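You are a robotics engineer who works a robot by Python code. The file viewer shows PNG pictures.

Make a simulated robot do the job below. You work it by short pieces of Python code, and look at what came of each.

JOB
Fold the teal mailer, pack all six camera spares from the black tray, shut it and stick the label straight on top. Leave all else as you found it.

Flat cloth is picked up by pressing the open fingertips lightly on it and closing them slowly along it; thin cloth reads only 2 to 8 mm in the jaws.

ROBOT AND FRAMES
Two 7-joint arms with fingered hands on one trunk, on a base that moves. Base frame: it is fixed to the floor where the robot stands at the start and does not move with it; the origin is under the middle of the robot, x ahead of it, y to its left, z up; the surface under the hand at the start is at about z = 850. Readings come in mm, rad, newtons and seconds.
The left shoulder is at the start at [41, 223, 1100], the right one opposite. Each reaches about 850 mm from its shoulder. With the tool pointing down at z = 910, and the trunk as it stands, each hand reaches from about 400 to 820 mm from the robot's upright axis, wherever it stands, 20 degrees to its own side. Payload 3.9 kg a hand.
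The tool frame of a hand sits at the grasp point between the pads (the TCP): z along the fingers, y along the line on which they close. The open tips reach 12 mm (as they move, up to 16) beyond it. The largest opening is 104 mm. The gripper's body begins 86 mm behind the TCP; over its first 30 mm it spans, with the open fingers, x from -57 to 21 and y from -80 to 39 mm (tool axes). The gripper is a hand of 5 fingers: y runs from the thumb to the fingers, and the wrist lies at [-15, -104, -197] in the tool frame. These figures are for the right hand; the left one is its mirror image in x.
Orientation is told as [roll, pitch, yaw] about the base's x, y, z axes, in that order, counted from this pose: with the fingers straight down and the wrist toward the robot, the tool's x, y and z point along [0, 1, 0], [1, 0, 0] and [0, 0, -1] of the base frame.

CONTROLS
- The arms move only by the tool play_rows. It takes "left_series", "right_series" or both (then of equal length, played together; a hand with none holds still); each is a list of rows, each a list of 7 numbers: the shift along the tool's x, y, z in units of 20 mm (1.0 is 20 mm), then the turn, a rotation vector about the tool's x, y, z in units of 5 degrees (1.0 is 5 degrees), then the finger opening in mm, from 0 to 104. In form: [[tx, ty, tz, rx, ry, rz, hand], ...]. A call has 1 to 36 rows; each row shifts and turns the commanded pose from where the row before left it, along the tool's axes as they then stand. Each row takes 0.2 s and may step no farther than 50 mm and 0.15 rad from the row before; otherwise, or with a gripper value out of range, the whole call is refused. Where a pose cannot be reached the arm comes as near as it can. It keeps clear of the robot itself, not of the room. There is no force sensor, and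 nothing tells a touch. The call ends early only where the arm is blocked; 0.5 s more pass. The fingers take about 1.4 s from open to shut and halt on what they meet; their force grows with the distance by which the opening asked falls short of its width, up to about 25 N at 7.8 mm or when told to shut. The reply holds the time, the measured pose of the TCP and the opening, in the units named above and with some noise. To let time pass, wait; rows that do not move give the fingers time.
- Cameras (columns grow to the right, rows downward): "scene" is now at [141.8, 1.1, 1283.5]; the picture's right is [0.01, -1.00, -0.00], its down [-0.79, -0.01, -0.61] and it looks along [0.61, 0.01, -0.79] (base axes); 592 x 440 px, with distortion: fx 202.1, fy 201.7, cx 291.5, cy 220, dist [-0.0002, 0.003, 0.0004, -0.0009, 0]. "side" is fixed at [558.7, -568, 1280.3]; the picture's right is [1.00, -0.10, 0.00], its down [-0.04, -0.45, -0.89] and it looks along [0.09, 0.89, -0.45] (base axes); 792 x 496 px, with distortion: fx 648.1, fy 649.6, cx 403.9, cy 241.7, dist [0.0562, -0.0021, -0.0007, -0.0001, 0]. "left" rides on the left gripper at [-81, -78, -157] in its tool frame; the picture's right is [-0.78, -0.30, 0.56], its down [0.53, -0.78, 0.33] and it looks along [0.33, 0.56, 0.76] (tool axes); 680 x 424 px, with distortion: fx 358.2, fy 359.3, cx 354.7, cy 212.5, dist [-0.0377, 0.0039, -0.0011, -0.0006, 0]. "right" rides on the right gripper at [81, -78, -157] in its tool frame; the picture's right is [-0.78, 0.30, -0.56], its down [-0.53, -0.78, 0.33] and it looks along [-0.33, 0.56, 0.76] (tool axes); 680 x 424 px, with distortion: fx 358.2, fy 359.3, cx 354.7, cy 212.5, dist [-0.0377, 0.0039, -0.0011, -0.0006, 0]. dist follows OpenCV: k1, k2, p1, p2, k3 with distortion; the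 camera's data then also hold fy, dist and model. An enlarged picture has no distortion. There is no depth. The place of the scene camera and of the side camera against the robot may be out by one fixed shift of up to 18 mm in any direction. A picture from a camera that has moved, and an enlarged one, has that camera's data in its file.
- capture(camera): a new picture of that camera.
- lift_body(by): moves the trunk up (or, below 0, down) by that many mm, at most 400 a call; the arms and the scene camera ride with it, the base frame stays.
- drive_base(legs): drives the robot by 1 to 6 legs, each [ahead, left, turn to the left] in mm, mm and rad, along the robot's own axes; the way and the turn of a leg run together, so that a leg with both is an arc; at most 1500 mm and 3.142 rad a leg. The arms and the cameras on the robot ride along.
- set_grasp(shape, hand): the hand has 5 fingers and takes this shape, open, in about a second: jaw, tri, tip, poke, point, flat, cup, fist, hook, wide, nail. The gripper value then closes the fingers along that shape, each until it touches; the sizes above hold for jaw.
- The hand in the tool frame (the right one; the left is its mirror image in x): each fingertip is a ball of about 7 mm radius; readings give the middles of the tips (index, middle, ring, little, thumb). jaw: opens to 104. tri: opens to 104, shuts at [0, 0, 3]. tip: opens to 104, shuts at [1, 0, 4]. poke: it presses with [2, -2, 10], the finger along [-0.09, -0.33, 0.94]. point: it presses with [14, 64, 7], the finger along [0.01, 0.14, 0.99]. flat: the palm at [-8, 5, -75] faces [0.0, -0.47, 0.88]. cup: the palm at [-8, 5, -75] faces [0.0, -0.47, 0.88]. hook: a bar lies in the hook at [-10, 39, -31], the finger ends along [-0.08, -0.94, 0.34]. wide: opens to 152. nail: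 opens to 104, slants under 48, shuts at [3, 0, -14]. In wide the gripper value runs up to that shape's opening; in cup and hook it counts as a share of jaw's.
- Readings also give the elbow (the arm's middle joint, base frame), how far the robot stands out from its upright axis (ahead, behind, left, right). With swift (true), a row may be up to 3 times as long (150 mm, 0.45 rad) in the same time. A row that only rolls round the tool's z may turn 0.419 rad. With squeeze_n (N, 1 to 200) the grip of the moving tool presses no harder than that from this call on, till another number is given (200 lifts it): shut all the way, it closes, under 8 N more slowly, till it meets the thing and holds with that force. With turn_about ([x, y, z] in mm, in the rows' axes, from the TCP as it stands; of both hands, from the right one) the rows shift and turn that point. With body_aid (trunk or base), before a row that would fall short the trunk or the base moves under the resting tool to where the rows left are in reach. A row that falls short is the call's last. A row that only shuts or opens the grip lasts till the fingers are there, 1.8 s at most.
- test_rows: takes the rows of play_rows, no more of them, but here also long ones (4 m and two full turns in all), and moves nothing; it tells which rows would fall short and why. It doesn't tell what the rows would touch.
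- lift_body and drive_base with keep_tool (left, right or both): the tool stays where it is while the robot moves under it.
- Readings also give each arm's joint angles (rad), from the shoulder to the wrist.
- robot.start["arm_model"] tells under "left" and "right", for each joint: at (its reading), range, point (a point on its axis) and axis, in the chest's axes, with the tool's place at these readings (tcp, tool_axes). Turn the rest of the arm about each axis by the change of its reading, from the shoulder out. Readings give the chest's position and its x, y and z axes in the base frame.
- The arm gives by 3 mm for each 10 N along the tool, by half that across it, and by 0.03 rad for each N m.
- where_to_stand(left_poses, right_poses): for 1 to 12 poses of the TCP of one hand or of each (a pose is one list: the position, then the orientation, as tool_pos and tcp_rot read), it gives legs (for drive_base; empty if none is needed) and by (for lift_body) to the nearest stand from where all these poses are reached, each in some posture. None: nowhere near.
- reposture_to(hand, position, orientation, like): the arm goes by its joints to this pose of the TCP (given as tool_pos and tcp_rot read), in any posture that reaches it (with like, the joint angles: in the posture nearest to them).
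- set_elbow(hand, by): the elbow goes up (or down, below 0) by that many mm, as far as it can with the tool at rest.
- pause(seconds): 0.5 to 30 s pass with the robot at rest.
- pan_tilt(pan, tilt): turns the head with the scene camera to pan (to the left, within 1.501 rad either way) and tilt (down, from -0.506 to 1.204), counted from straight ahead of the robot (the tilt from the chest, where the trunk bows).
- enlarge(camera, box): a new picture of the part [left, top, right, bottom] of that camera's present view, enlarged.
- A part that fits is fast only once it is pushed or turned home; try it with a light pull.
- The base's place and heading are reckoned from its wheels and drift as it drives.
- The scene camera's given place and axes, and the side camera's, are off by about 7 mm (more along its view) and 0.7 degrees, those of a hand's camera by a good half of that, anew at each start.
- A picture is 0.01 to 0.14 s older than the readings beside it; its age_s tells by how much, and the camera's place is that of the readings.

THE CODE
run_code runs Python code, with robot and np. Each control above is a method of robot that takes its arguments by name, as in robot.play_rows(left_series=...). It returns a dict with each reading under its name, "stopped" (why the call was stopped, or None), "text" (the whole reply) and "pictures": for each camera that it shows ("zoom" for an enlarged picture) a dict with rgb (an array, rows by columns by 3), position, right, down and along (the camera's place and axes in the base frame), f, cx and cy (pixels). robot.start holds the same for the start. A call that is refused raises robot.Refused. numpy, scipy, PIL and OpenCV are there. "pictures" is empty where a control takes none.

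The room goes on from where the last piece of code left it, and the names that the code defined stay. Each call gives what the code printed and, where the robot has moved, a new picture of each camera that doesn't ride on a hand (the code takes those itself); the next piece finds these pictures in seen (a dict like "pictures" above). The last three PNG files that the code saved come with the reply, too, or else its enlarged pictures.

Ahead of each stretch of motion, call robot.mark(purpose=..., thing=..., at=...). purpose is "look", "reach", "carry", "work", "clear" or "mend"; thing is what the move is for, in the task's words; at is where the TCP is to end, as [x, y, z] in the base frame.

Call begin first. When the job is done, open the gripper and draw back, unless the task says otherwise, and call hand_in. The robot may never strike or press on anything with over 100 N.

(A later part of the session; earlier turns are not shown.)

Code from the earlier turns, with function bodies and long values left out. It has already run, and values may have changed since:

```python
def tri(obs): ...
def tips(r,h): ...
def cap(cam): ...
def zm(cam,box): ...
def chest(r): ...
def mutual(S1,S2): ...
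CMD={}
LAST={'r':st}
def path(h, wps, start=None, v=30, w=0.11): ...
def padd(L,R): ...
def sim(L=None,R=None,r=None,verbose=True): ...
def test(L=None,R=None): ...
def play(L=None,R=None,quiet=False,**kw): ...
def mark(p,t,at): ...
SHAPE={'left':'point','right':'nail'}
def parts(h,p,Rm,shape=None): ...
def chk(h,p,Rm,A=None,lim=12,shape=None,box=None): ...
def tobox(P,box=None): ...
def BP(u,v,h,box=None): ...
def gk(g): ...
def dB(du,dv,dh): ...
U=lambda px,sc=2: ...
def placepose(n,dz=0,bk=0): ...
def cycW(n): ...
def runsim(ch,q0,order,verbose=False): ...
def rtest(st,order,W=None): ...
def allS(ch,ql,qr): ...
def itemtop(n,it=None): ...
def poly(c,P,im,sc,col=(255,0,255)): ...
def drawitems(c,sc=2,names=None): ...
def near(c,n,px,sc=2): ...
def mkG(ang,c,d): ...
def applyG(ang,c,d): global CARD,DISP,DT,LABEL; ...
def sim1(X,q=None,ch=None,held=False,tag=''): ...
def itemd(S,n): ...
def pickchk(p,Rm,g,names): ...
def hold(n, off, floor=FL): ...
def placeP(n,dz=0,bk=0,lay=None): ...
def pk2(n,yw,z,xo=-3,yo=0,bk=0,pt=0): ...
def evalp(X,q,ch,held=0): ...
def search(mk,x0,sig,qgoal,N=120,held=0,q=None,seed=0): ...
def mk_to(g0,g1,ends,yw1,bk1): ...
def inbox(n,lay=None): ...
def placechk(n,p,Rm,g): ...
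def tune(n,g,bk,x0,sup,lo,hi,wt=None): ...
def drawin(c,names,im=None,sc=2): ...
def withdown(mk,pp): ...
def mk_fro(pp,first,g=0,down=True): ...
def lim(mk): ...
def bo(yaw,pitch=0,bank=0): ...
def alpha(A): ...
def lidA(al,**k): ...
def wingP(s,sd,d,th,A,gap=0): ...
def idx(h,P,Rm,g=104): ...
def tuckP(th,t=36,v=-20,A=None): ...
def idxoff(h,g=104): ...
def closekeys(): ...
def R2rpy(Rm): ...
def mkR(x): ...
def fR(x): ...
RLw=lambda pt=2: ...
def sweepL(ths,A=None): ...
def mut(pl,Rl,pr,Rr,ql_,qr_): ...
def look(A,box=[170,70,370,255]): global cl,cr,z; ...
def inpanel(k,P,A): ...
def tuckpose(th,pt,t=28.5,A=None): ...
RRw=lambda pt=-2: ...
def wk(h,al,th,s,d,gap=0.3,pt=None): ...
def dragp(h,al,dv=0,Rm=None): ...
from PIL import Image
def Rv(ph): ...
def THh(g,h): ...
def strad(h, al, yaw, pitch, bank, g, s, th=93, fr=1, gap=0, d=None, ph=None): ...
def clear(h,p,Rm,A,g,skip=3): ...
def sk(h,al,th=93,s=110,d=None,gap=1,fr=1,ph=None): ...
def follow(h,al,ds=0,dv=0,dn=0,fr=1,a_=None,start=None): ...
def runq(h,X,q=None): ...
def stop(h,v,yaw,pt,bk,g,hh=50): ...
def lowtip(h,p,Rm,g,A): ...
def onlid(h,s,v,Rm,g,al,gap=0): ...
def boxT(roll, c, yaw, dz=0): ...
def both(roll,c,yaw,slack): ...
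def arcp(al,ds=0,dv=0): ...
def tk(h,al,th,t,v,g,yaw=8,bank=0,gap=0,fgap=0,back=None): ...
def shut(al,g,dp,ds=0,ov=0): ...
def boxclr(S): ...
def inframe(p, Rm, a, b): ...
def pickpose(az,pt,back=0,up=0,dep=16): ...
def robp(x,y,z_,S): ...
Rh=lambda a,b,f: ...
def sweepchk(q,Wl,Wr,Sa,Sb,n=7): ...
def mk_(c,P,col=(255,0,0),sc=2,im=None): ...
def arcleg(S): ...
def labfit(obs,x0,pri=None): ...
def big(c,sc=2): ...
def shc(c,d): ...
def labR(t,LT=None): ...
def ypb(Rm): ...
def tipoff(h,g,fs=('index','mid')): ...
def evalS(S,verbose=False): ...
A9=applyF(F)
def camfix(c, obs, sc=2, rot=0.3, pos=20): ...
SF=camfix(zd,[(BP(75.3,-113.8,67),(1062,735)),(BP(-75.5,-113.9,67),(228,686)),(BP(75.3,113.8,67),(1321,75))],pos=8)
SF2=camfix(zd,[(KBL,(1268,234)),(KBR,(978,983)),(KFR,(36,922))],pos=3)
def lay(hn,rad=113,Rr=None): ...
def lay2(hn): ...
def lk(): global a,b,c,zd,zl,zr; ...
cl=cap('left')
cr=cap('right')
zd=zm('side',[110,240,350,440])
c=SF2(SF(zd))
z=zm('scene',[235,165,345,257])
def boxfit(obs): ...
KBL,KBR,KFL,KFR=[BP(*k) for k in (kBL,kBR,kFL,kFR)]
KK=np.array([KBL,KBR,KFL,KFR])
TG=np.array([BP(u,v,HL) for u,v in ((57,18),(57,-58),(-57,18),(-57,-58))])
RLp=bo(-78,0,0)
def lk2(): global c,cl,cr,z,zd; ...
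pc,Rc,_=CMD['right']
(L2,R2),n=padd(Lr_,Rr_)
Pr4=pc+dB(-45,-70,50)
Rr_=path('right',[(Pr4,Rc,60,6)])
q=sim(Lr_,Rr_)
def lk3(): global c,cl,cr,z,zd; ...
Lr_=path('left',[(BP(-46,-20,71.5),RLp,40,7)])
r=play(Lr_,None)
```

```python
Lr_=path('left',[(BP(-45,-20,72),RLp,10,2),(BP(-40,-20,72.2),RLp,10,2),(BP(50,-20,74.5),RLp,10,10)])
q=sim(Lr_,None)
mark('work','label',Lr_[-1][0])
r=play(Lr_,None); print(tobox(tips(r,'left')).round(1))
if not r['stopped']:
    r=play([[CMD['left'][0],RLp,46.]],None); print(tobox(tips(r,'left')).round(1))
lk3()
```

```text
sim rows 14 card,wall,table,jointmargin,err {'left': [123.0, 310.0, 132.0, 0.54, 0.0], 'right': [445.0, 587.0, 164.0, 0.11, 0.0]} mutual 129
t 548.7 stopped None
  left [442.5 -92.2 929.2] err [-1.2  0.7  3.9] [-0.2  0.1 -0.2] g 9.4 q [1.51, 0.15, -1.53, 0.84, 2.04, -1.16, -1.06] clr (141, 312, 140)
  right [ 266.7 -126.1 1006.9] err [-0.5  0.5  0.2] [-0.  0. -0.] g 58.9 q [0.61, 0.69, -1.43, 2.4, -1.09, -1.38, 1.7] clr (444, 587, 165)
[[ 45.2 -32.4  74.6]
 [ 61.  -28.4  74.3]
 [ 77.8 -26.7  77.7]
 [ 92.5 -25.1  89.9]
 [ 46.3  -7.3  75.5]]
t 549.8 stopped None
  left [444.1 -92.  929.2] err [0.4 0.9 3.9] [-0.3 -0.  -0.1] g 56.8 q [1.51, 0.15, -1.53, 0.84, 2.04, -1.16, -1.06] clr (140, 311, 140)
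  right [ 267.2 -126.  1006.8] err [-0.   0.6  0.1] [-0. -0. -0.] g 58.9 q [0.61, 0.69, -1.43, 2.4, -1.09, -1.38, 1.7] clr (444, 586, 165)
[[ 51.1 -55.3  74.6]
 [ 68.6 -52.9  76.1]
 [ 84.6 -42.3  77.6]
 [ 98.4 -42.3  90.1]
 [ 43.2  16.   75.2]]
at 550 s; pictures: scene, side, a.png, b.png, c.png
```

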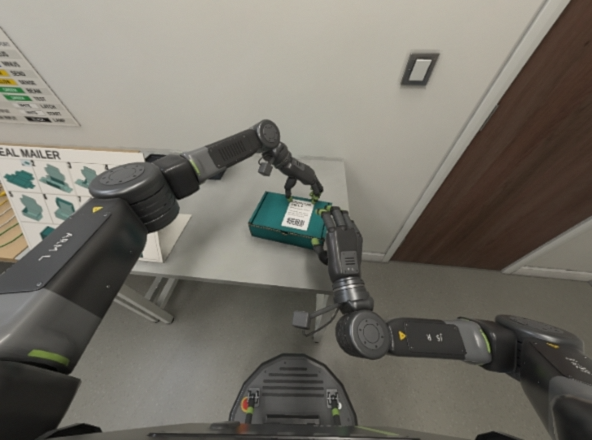

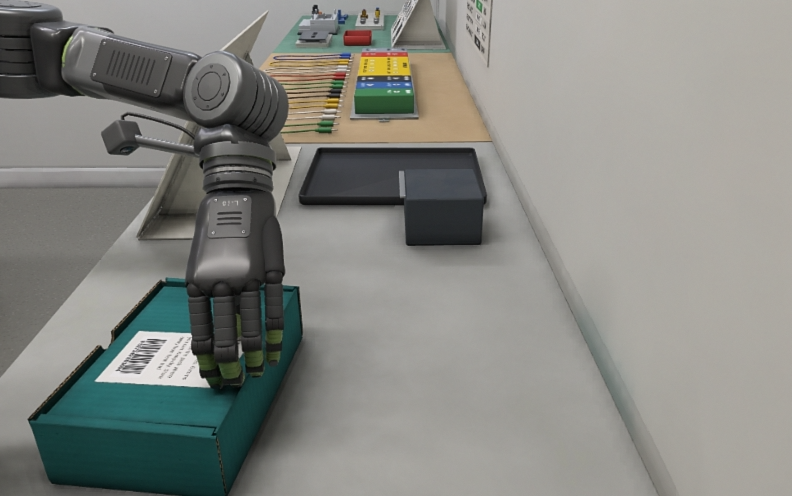

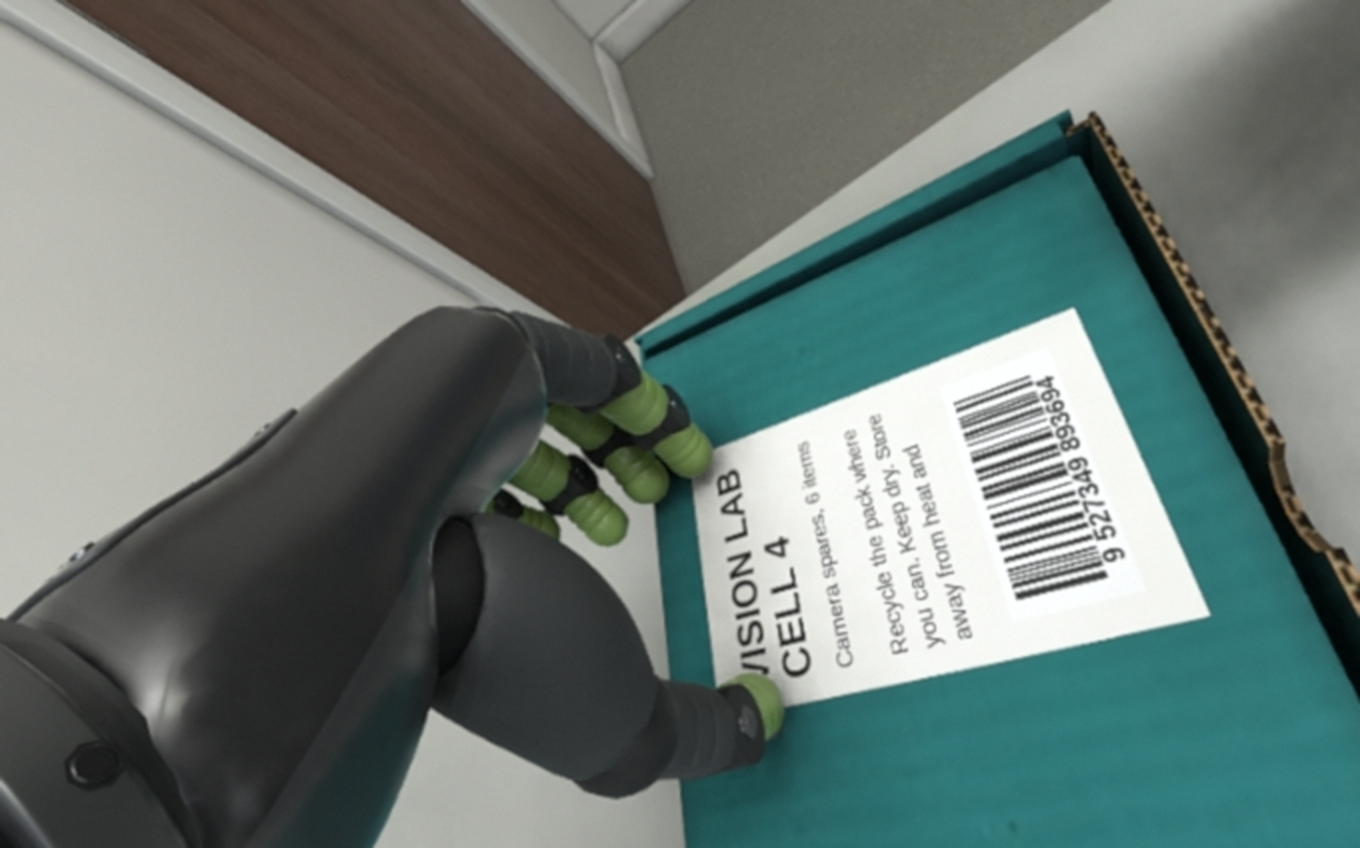

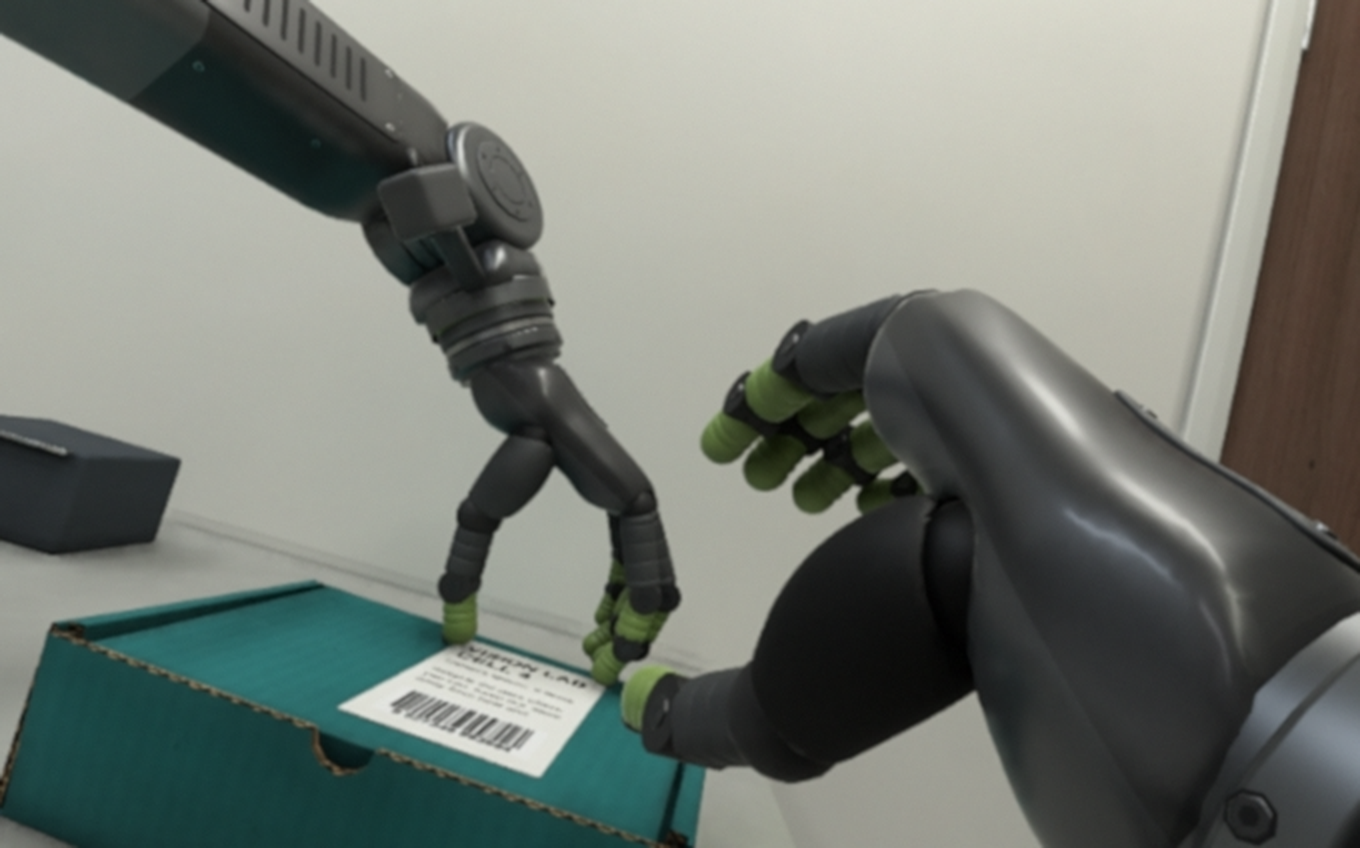

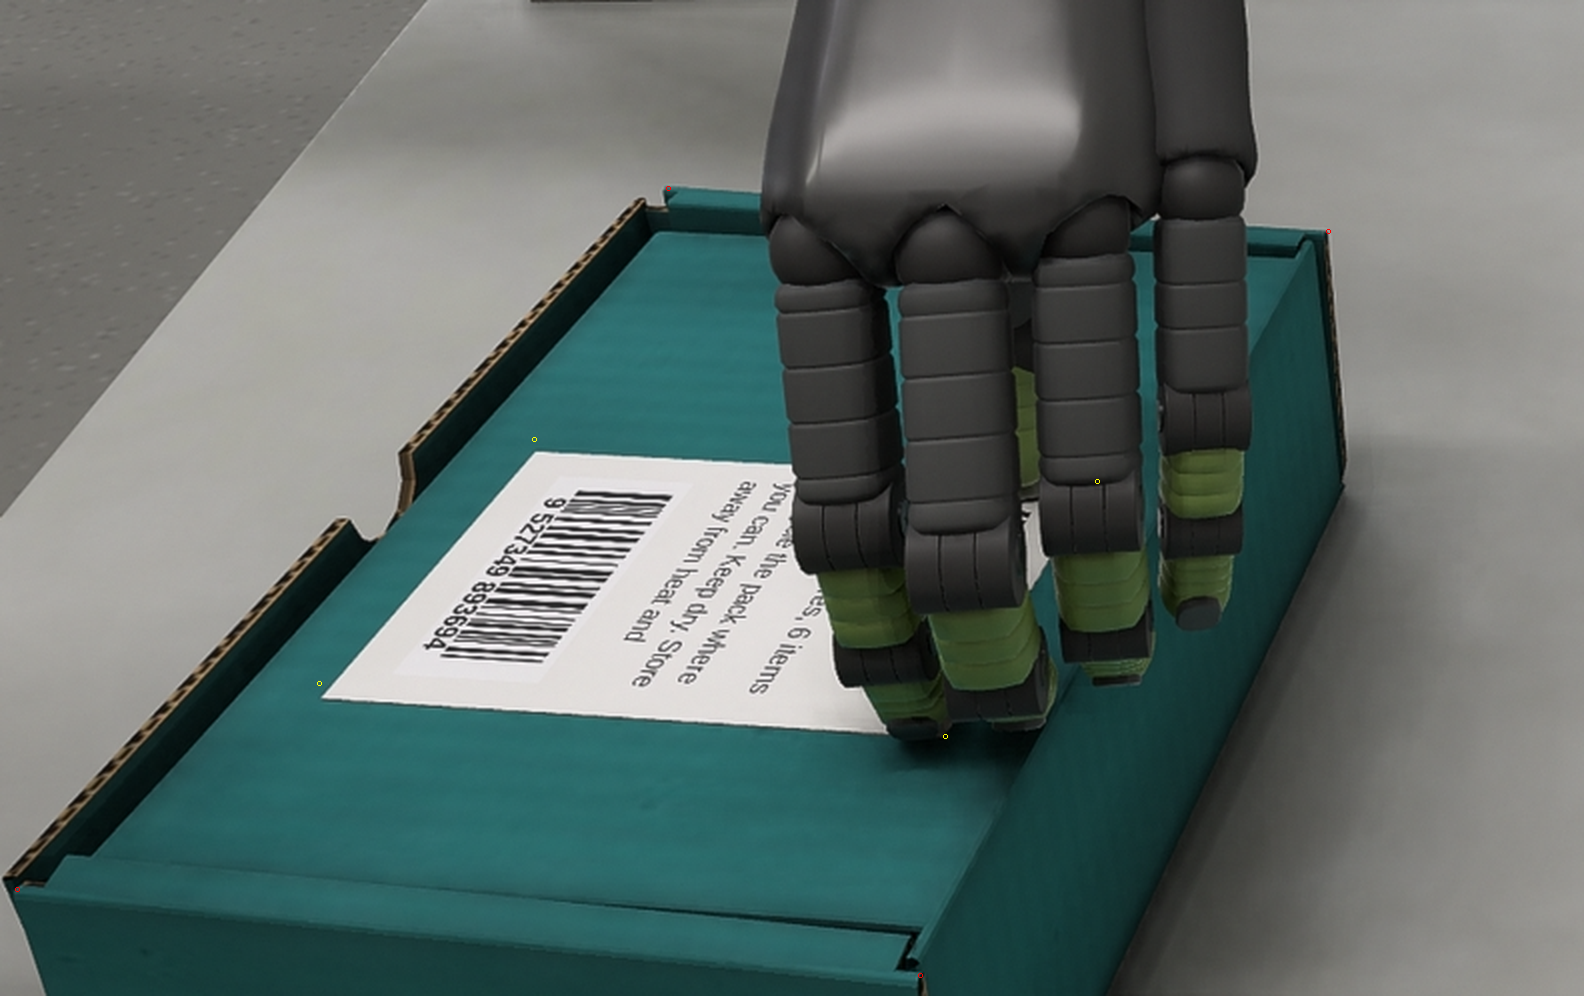

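```python
r=LAST['r']; ch=chest(r)
pl=CMD['left'][0]; PLe=BP(0,50,215); RLe=bo(-55,-5,0)
Lr_=path('left',[(pl+dB(0,0,22),RLp,52,2),(PLe,RLe,104,7)])
pr,Rr,_=CMD['right']
Rr_=path('right',[(pr+dB(5,-25,30),Rr,104,6)])
q=sim(Lr_,Rr_); print({h:q[h].round(2) for h in q})
for x in Lr_: print(tobox(x[0]).round(),chk('left',x[0],x[1],A9,lim=10,shape=gk(x[2])))
print(chk('right',Rr_[-1][0],Rr,A9,lim=40,shape='j104'))
```

```text
sim rows 9 card,wall,table,jointmargin,err {'left': [131.0, 309.0, 143.0, 0.54, 0.0], 'right': [448.0, 584.0, 164.0, 0.01, 0.2]} mutual 178
{'left': array([ 1.76,  0.57, -1.56,  1.43,  1.96, -1.  , -0.42]), 'right': array([ 0.65,  0.79, -1.38,  2.5 , -1.  , -1.38,  1.69])}
[[ 50. -20.  84.]] ['index[18/18]-lid 7', 'mid[20/20]-back 8', 'mid[20/20]-lid 6', 'thumb[20/20]-lid 7']
[[ 50. -20.  96.]] []
[[ 48. -17. 112.]] []
[[ 42.  -8. 130.]] []
[[ 33.   4. 151.]] []
[[ 23.  17. 171.]] []
[[ 14.  31. 190.]] []
[[  6.  42. 205.]] []
[[  0.  50. 215.]] []
[]
at 550 s; pictures: none, as the robot has not moved
```

```python
Rr_=path('right',[(None,None,104,4)])
print(chk('right',pr,Rr,A9,lim=40,shape='j104'))
mark('clear','label',PLe)
r=play(Lr_,Rr_); SHAPE['left']=SHAPE['right']='j104'
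z=zm('scene',[240,180,340,255]); zd=zm('side',[20,260,320,496]); c=SF2(SF(zd)); zr=zm('right',[0,260,380,424]); cl=cap('left')
big(z).save('a.png'); big(zd).save('b.png'); big(cl).save('c.png')
```

```text
[]
t 552.1 stopped None
  left [ 411.3  -12.3 1067. ] err [-0.3  0.8  1.2] [-0.1 -0.1 -0.4] g 102.7 q [1.77, 0.58, -1.58, 1.44, 1.98, -0.98, -0.43] clr (151, 363, 278)
  right [ 268.2 -126.1 1005.1] err [ 1.   0.5 -1.6] [-0. -0.  0.] g 97.6 q [0.62, 0.7, -1.44, 2.4, -1.09, -1.39, 1.71] clr (445, 587, 166)
at 553 s; pictures: scene, side, a.png, b.png, c.png
```

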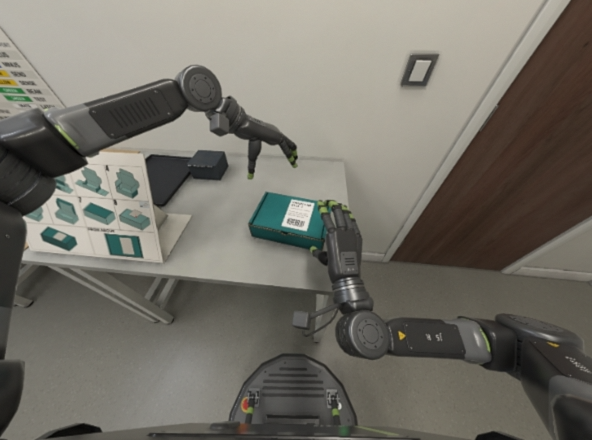

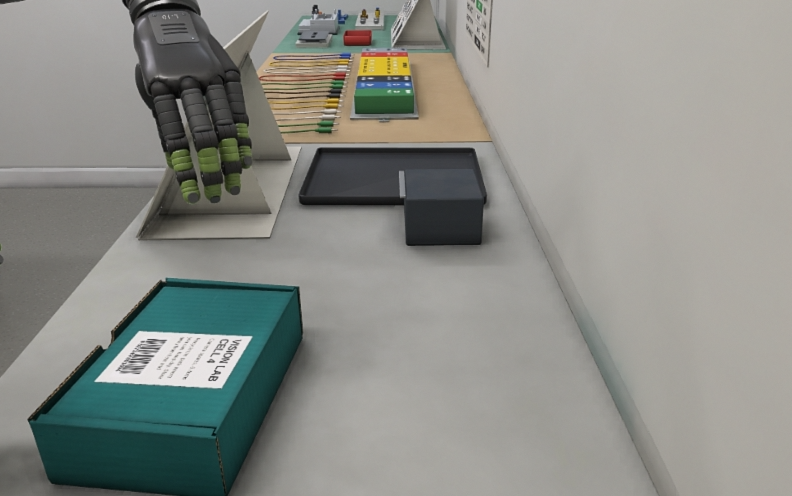

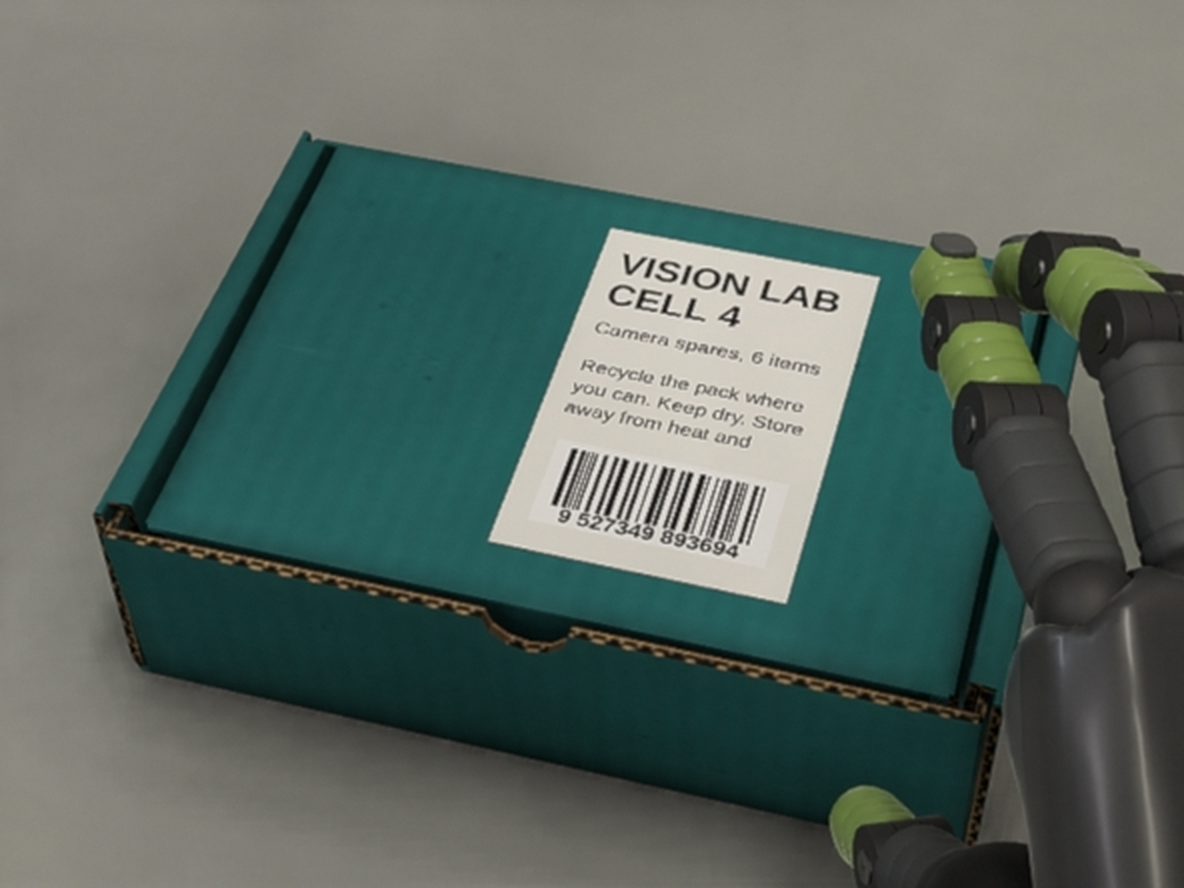

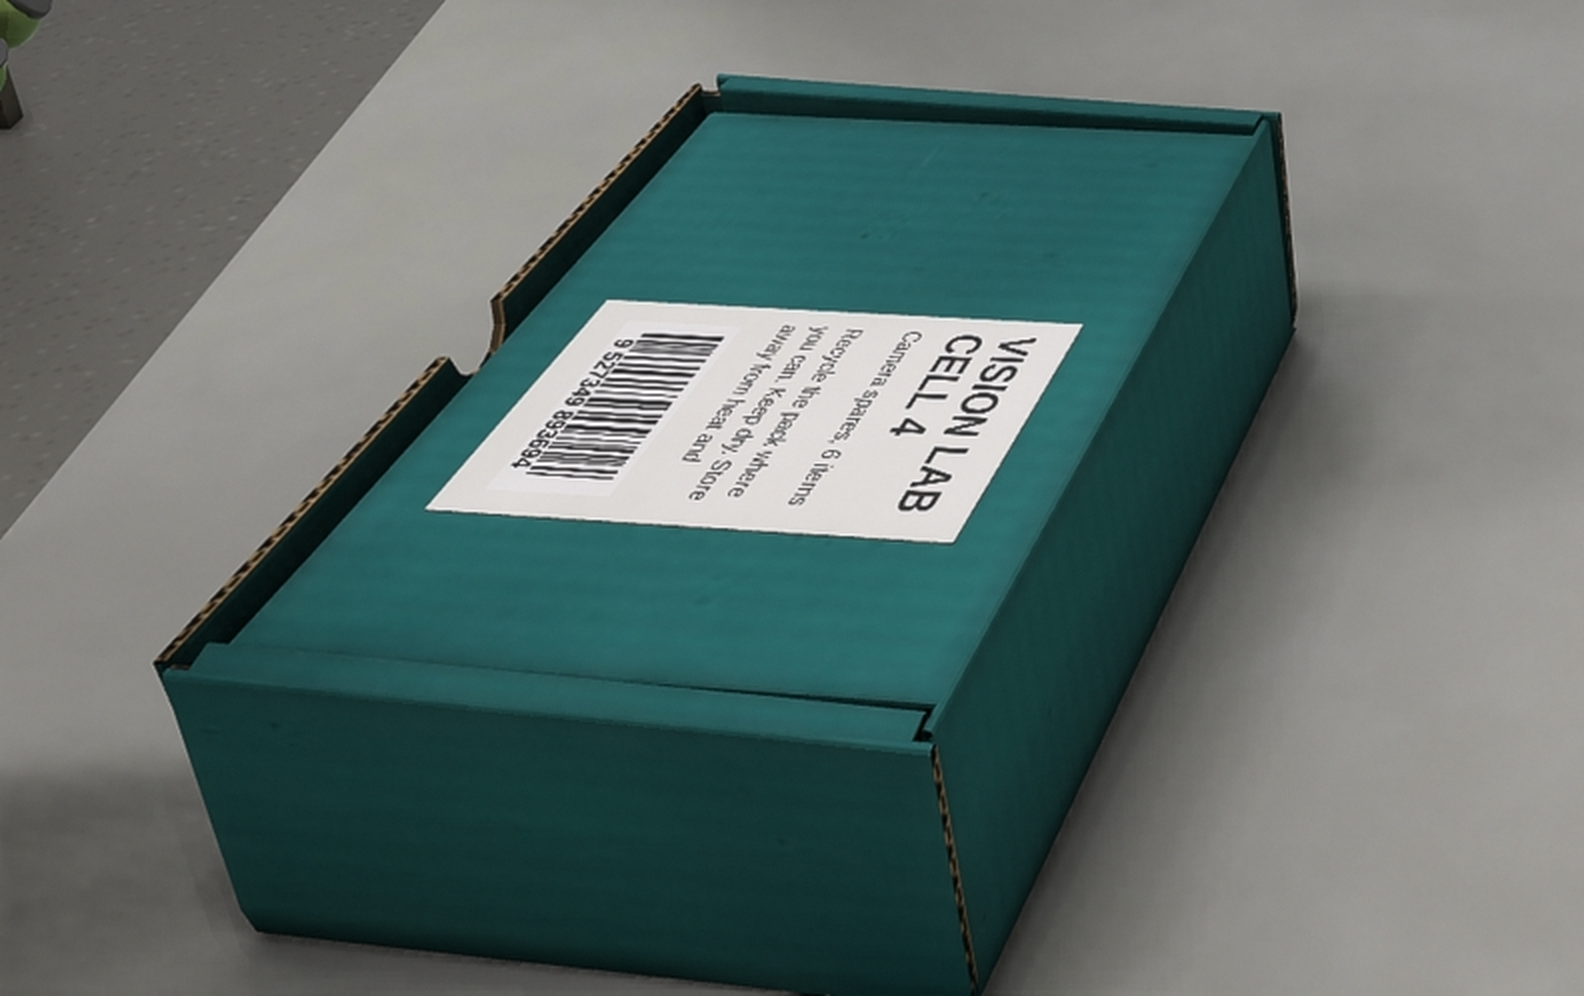

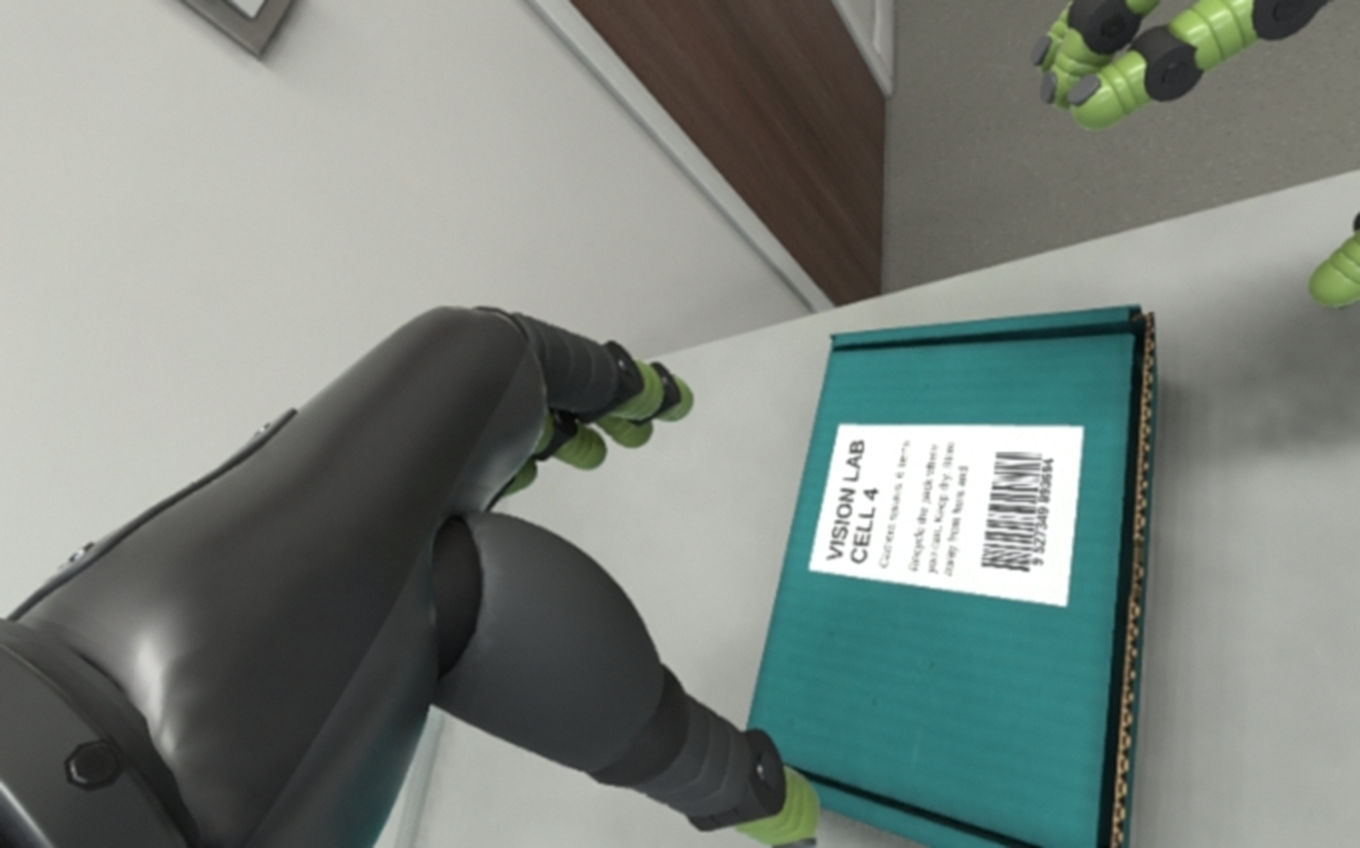

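```python
zc_=camfix(z,[(KBL,(305,131)),(KFL,(95,514)),(KFR,(1003,710))],pos=3)(z)
cs_=camfix(c,[(KBL,(1281,113)),(KFL,(718,74)),(KBR,(932,746)),(KFR,(165,671))],pos=3)(c)
Q={}
for n,p1,p2 in (('FL',(611,228),(1083,324)),('FR',(881,277),(955,542)),('NL',(488,541),(608,299)),('NR',(787,604),(425,508))):
    X,e=tri([(zc_,U(p1)),(cs_,U(p2))]); Q[n]=tobox(X)[0]; print(n,Q[n].round(1),e)
d=(Q['FL']+Q['FR']-Q['NL']-Q['NR'])/2; print('centre',np.mean(list(Q.values()),0).round(1),'skew deg',np.degrees(np.arctan2(d[1],d[0])).round(2))
s0=robot.start['pictures']['side']['rgb']; s1=cap('side')['rgb']
Image.fromarray(np.vstack([s0,s1])).resize((1188,1488),Image.LANCZOS).save('a.png')
big(zm('side',[280,130,500,260]),1.5).save('b.png'); big(zm('scene',[130,135,240,215]),1.5).save('c.png')
```

```text
[ 0.6   0.16 -0.19 -0.11 -0.01  0.11] res 0.21
[-0.2   0.37  0.26 -0.02 -0.1   0.01] res 0.24
FL [57.7 16.9 67.7] [0.3, 0.3]
FR [ 58.  -59.   67.6] [0.3, 0.3]
NL [-56.1  17.3  64.1] [0.2, 0.2]
NR [-56.1 -58.7  64. ] [0.3, 0.3]
centre [  0.9 -20.9  65.8] skew deg -0.19
at 557 s; pictures: a.png, b.png, c.png
```

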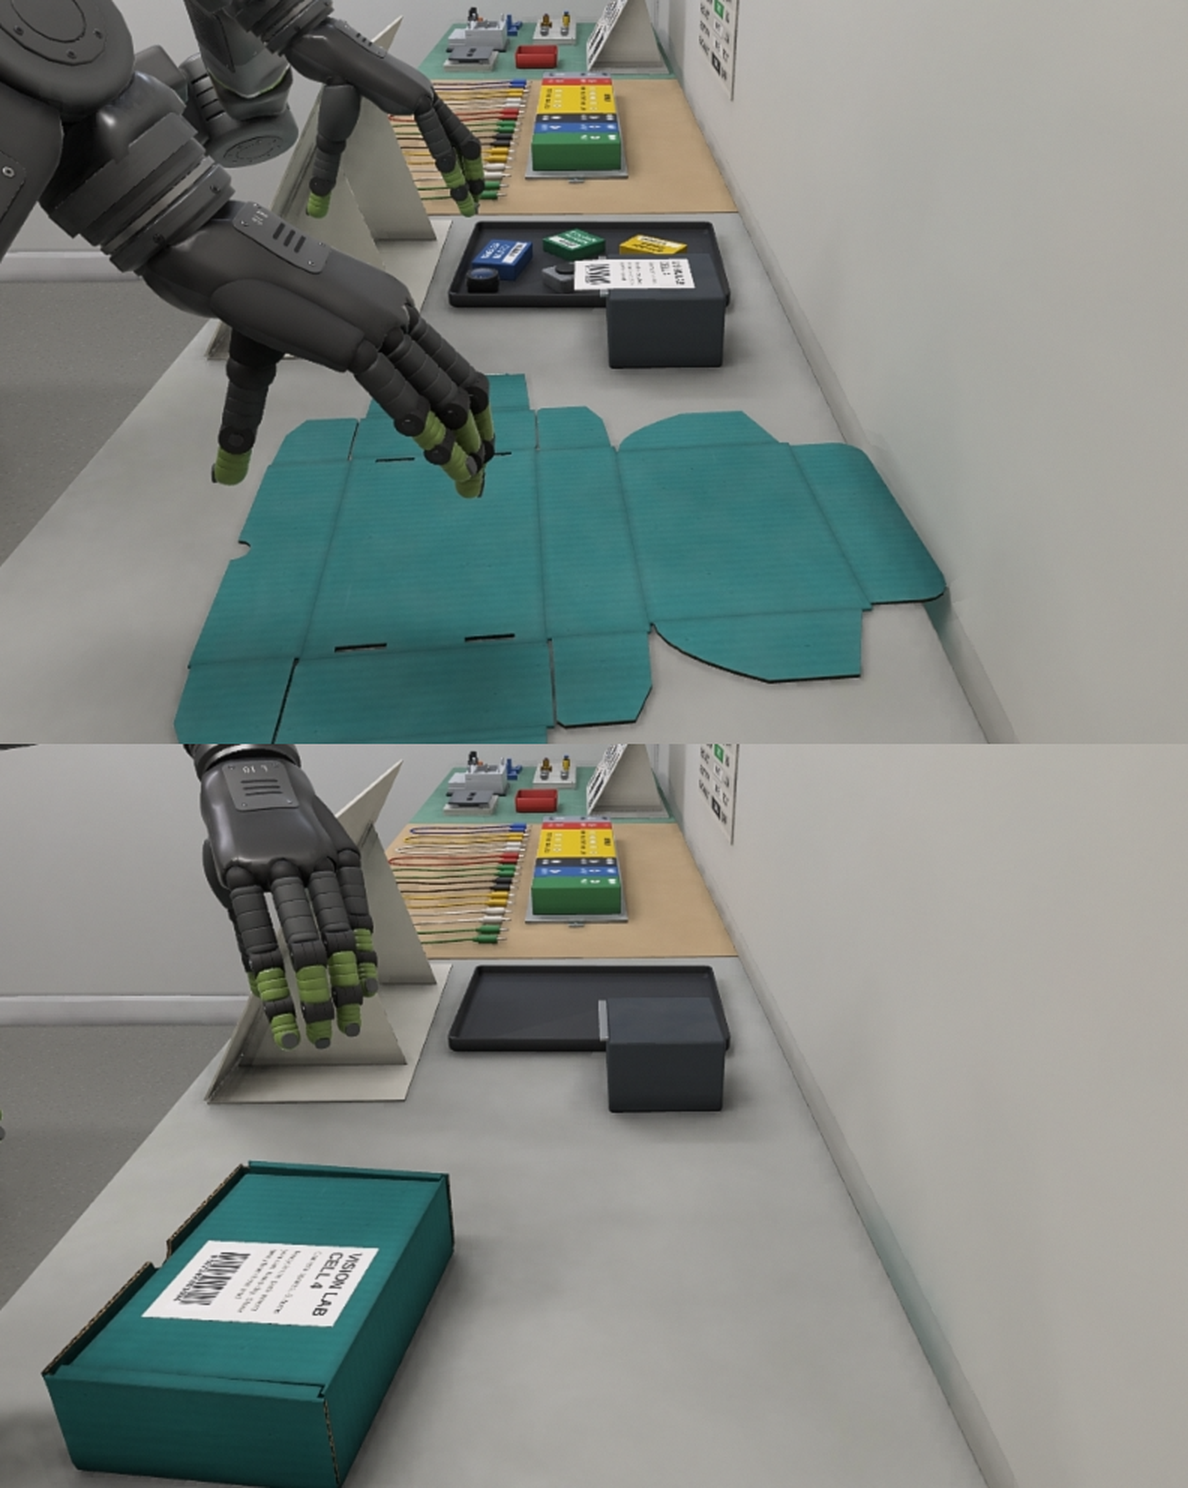

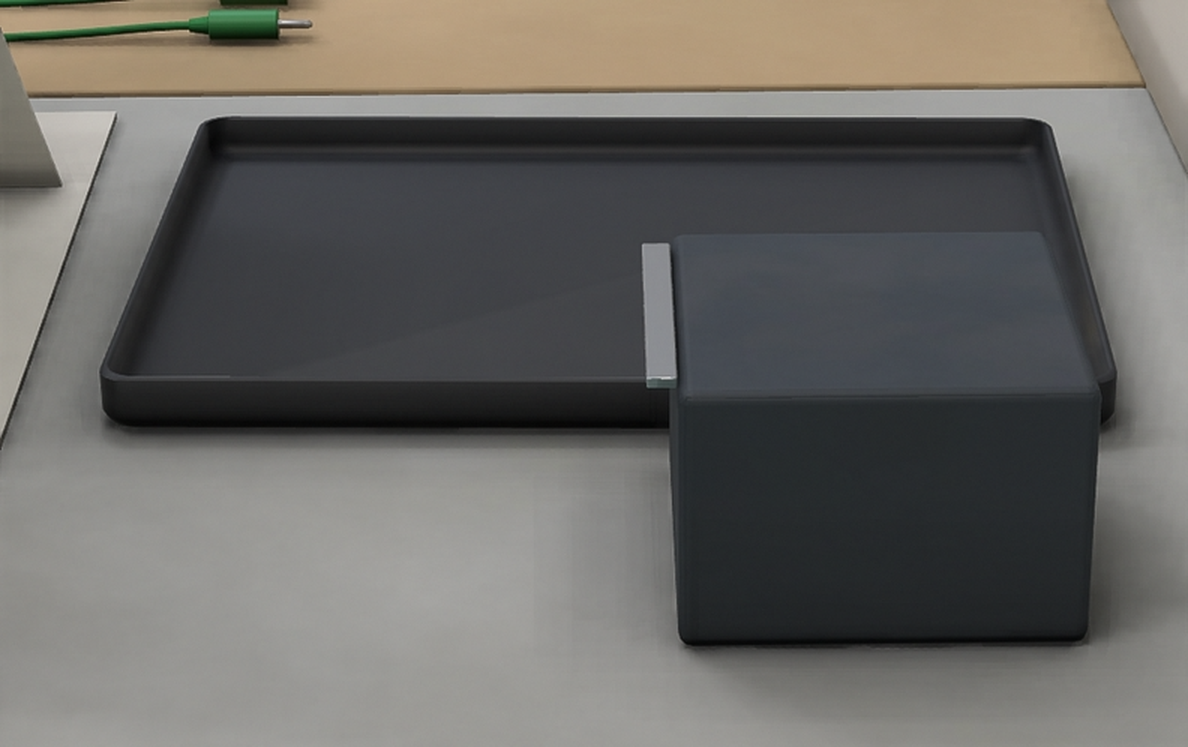

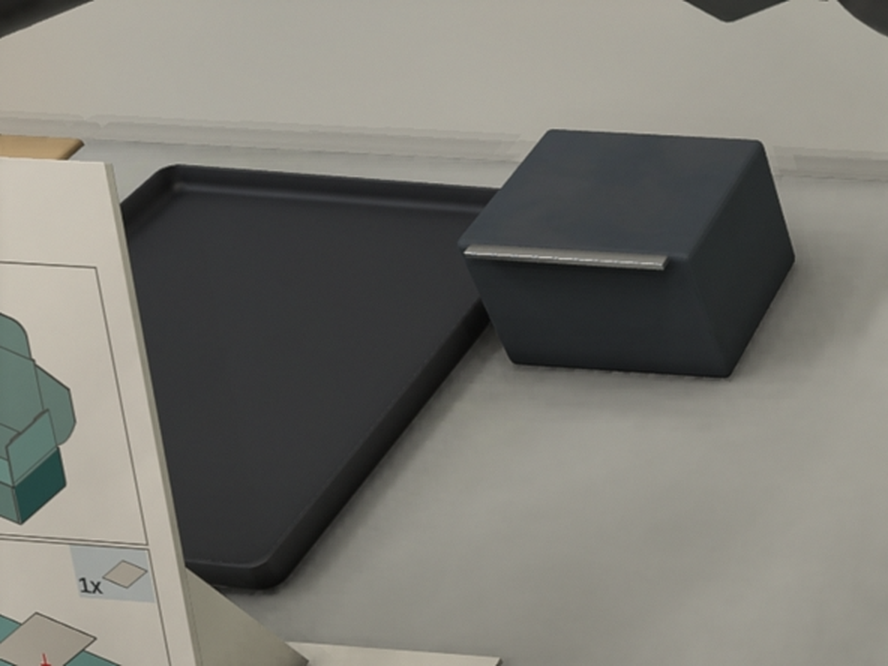

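Request:
hand_in()

```text
Handed in.
```

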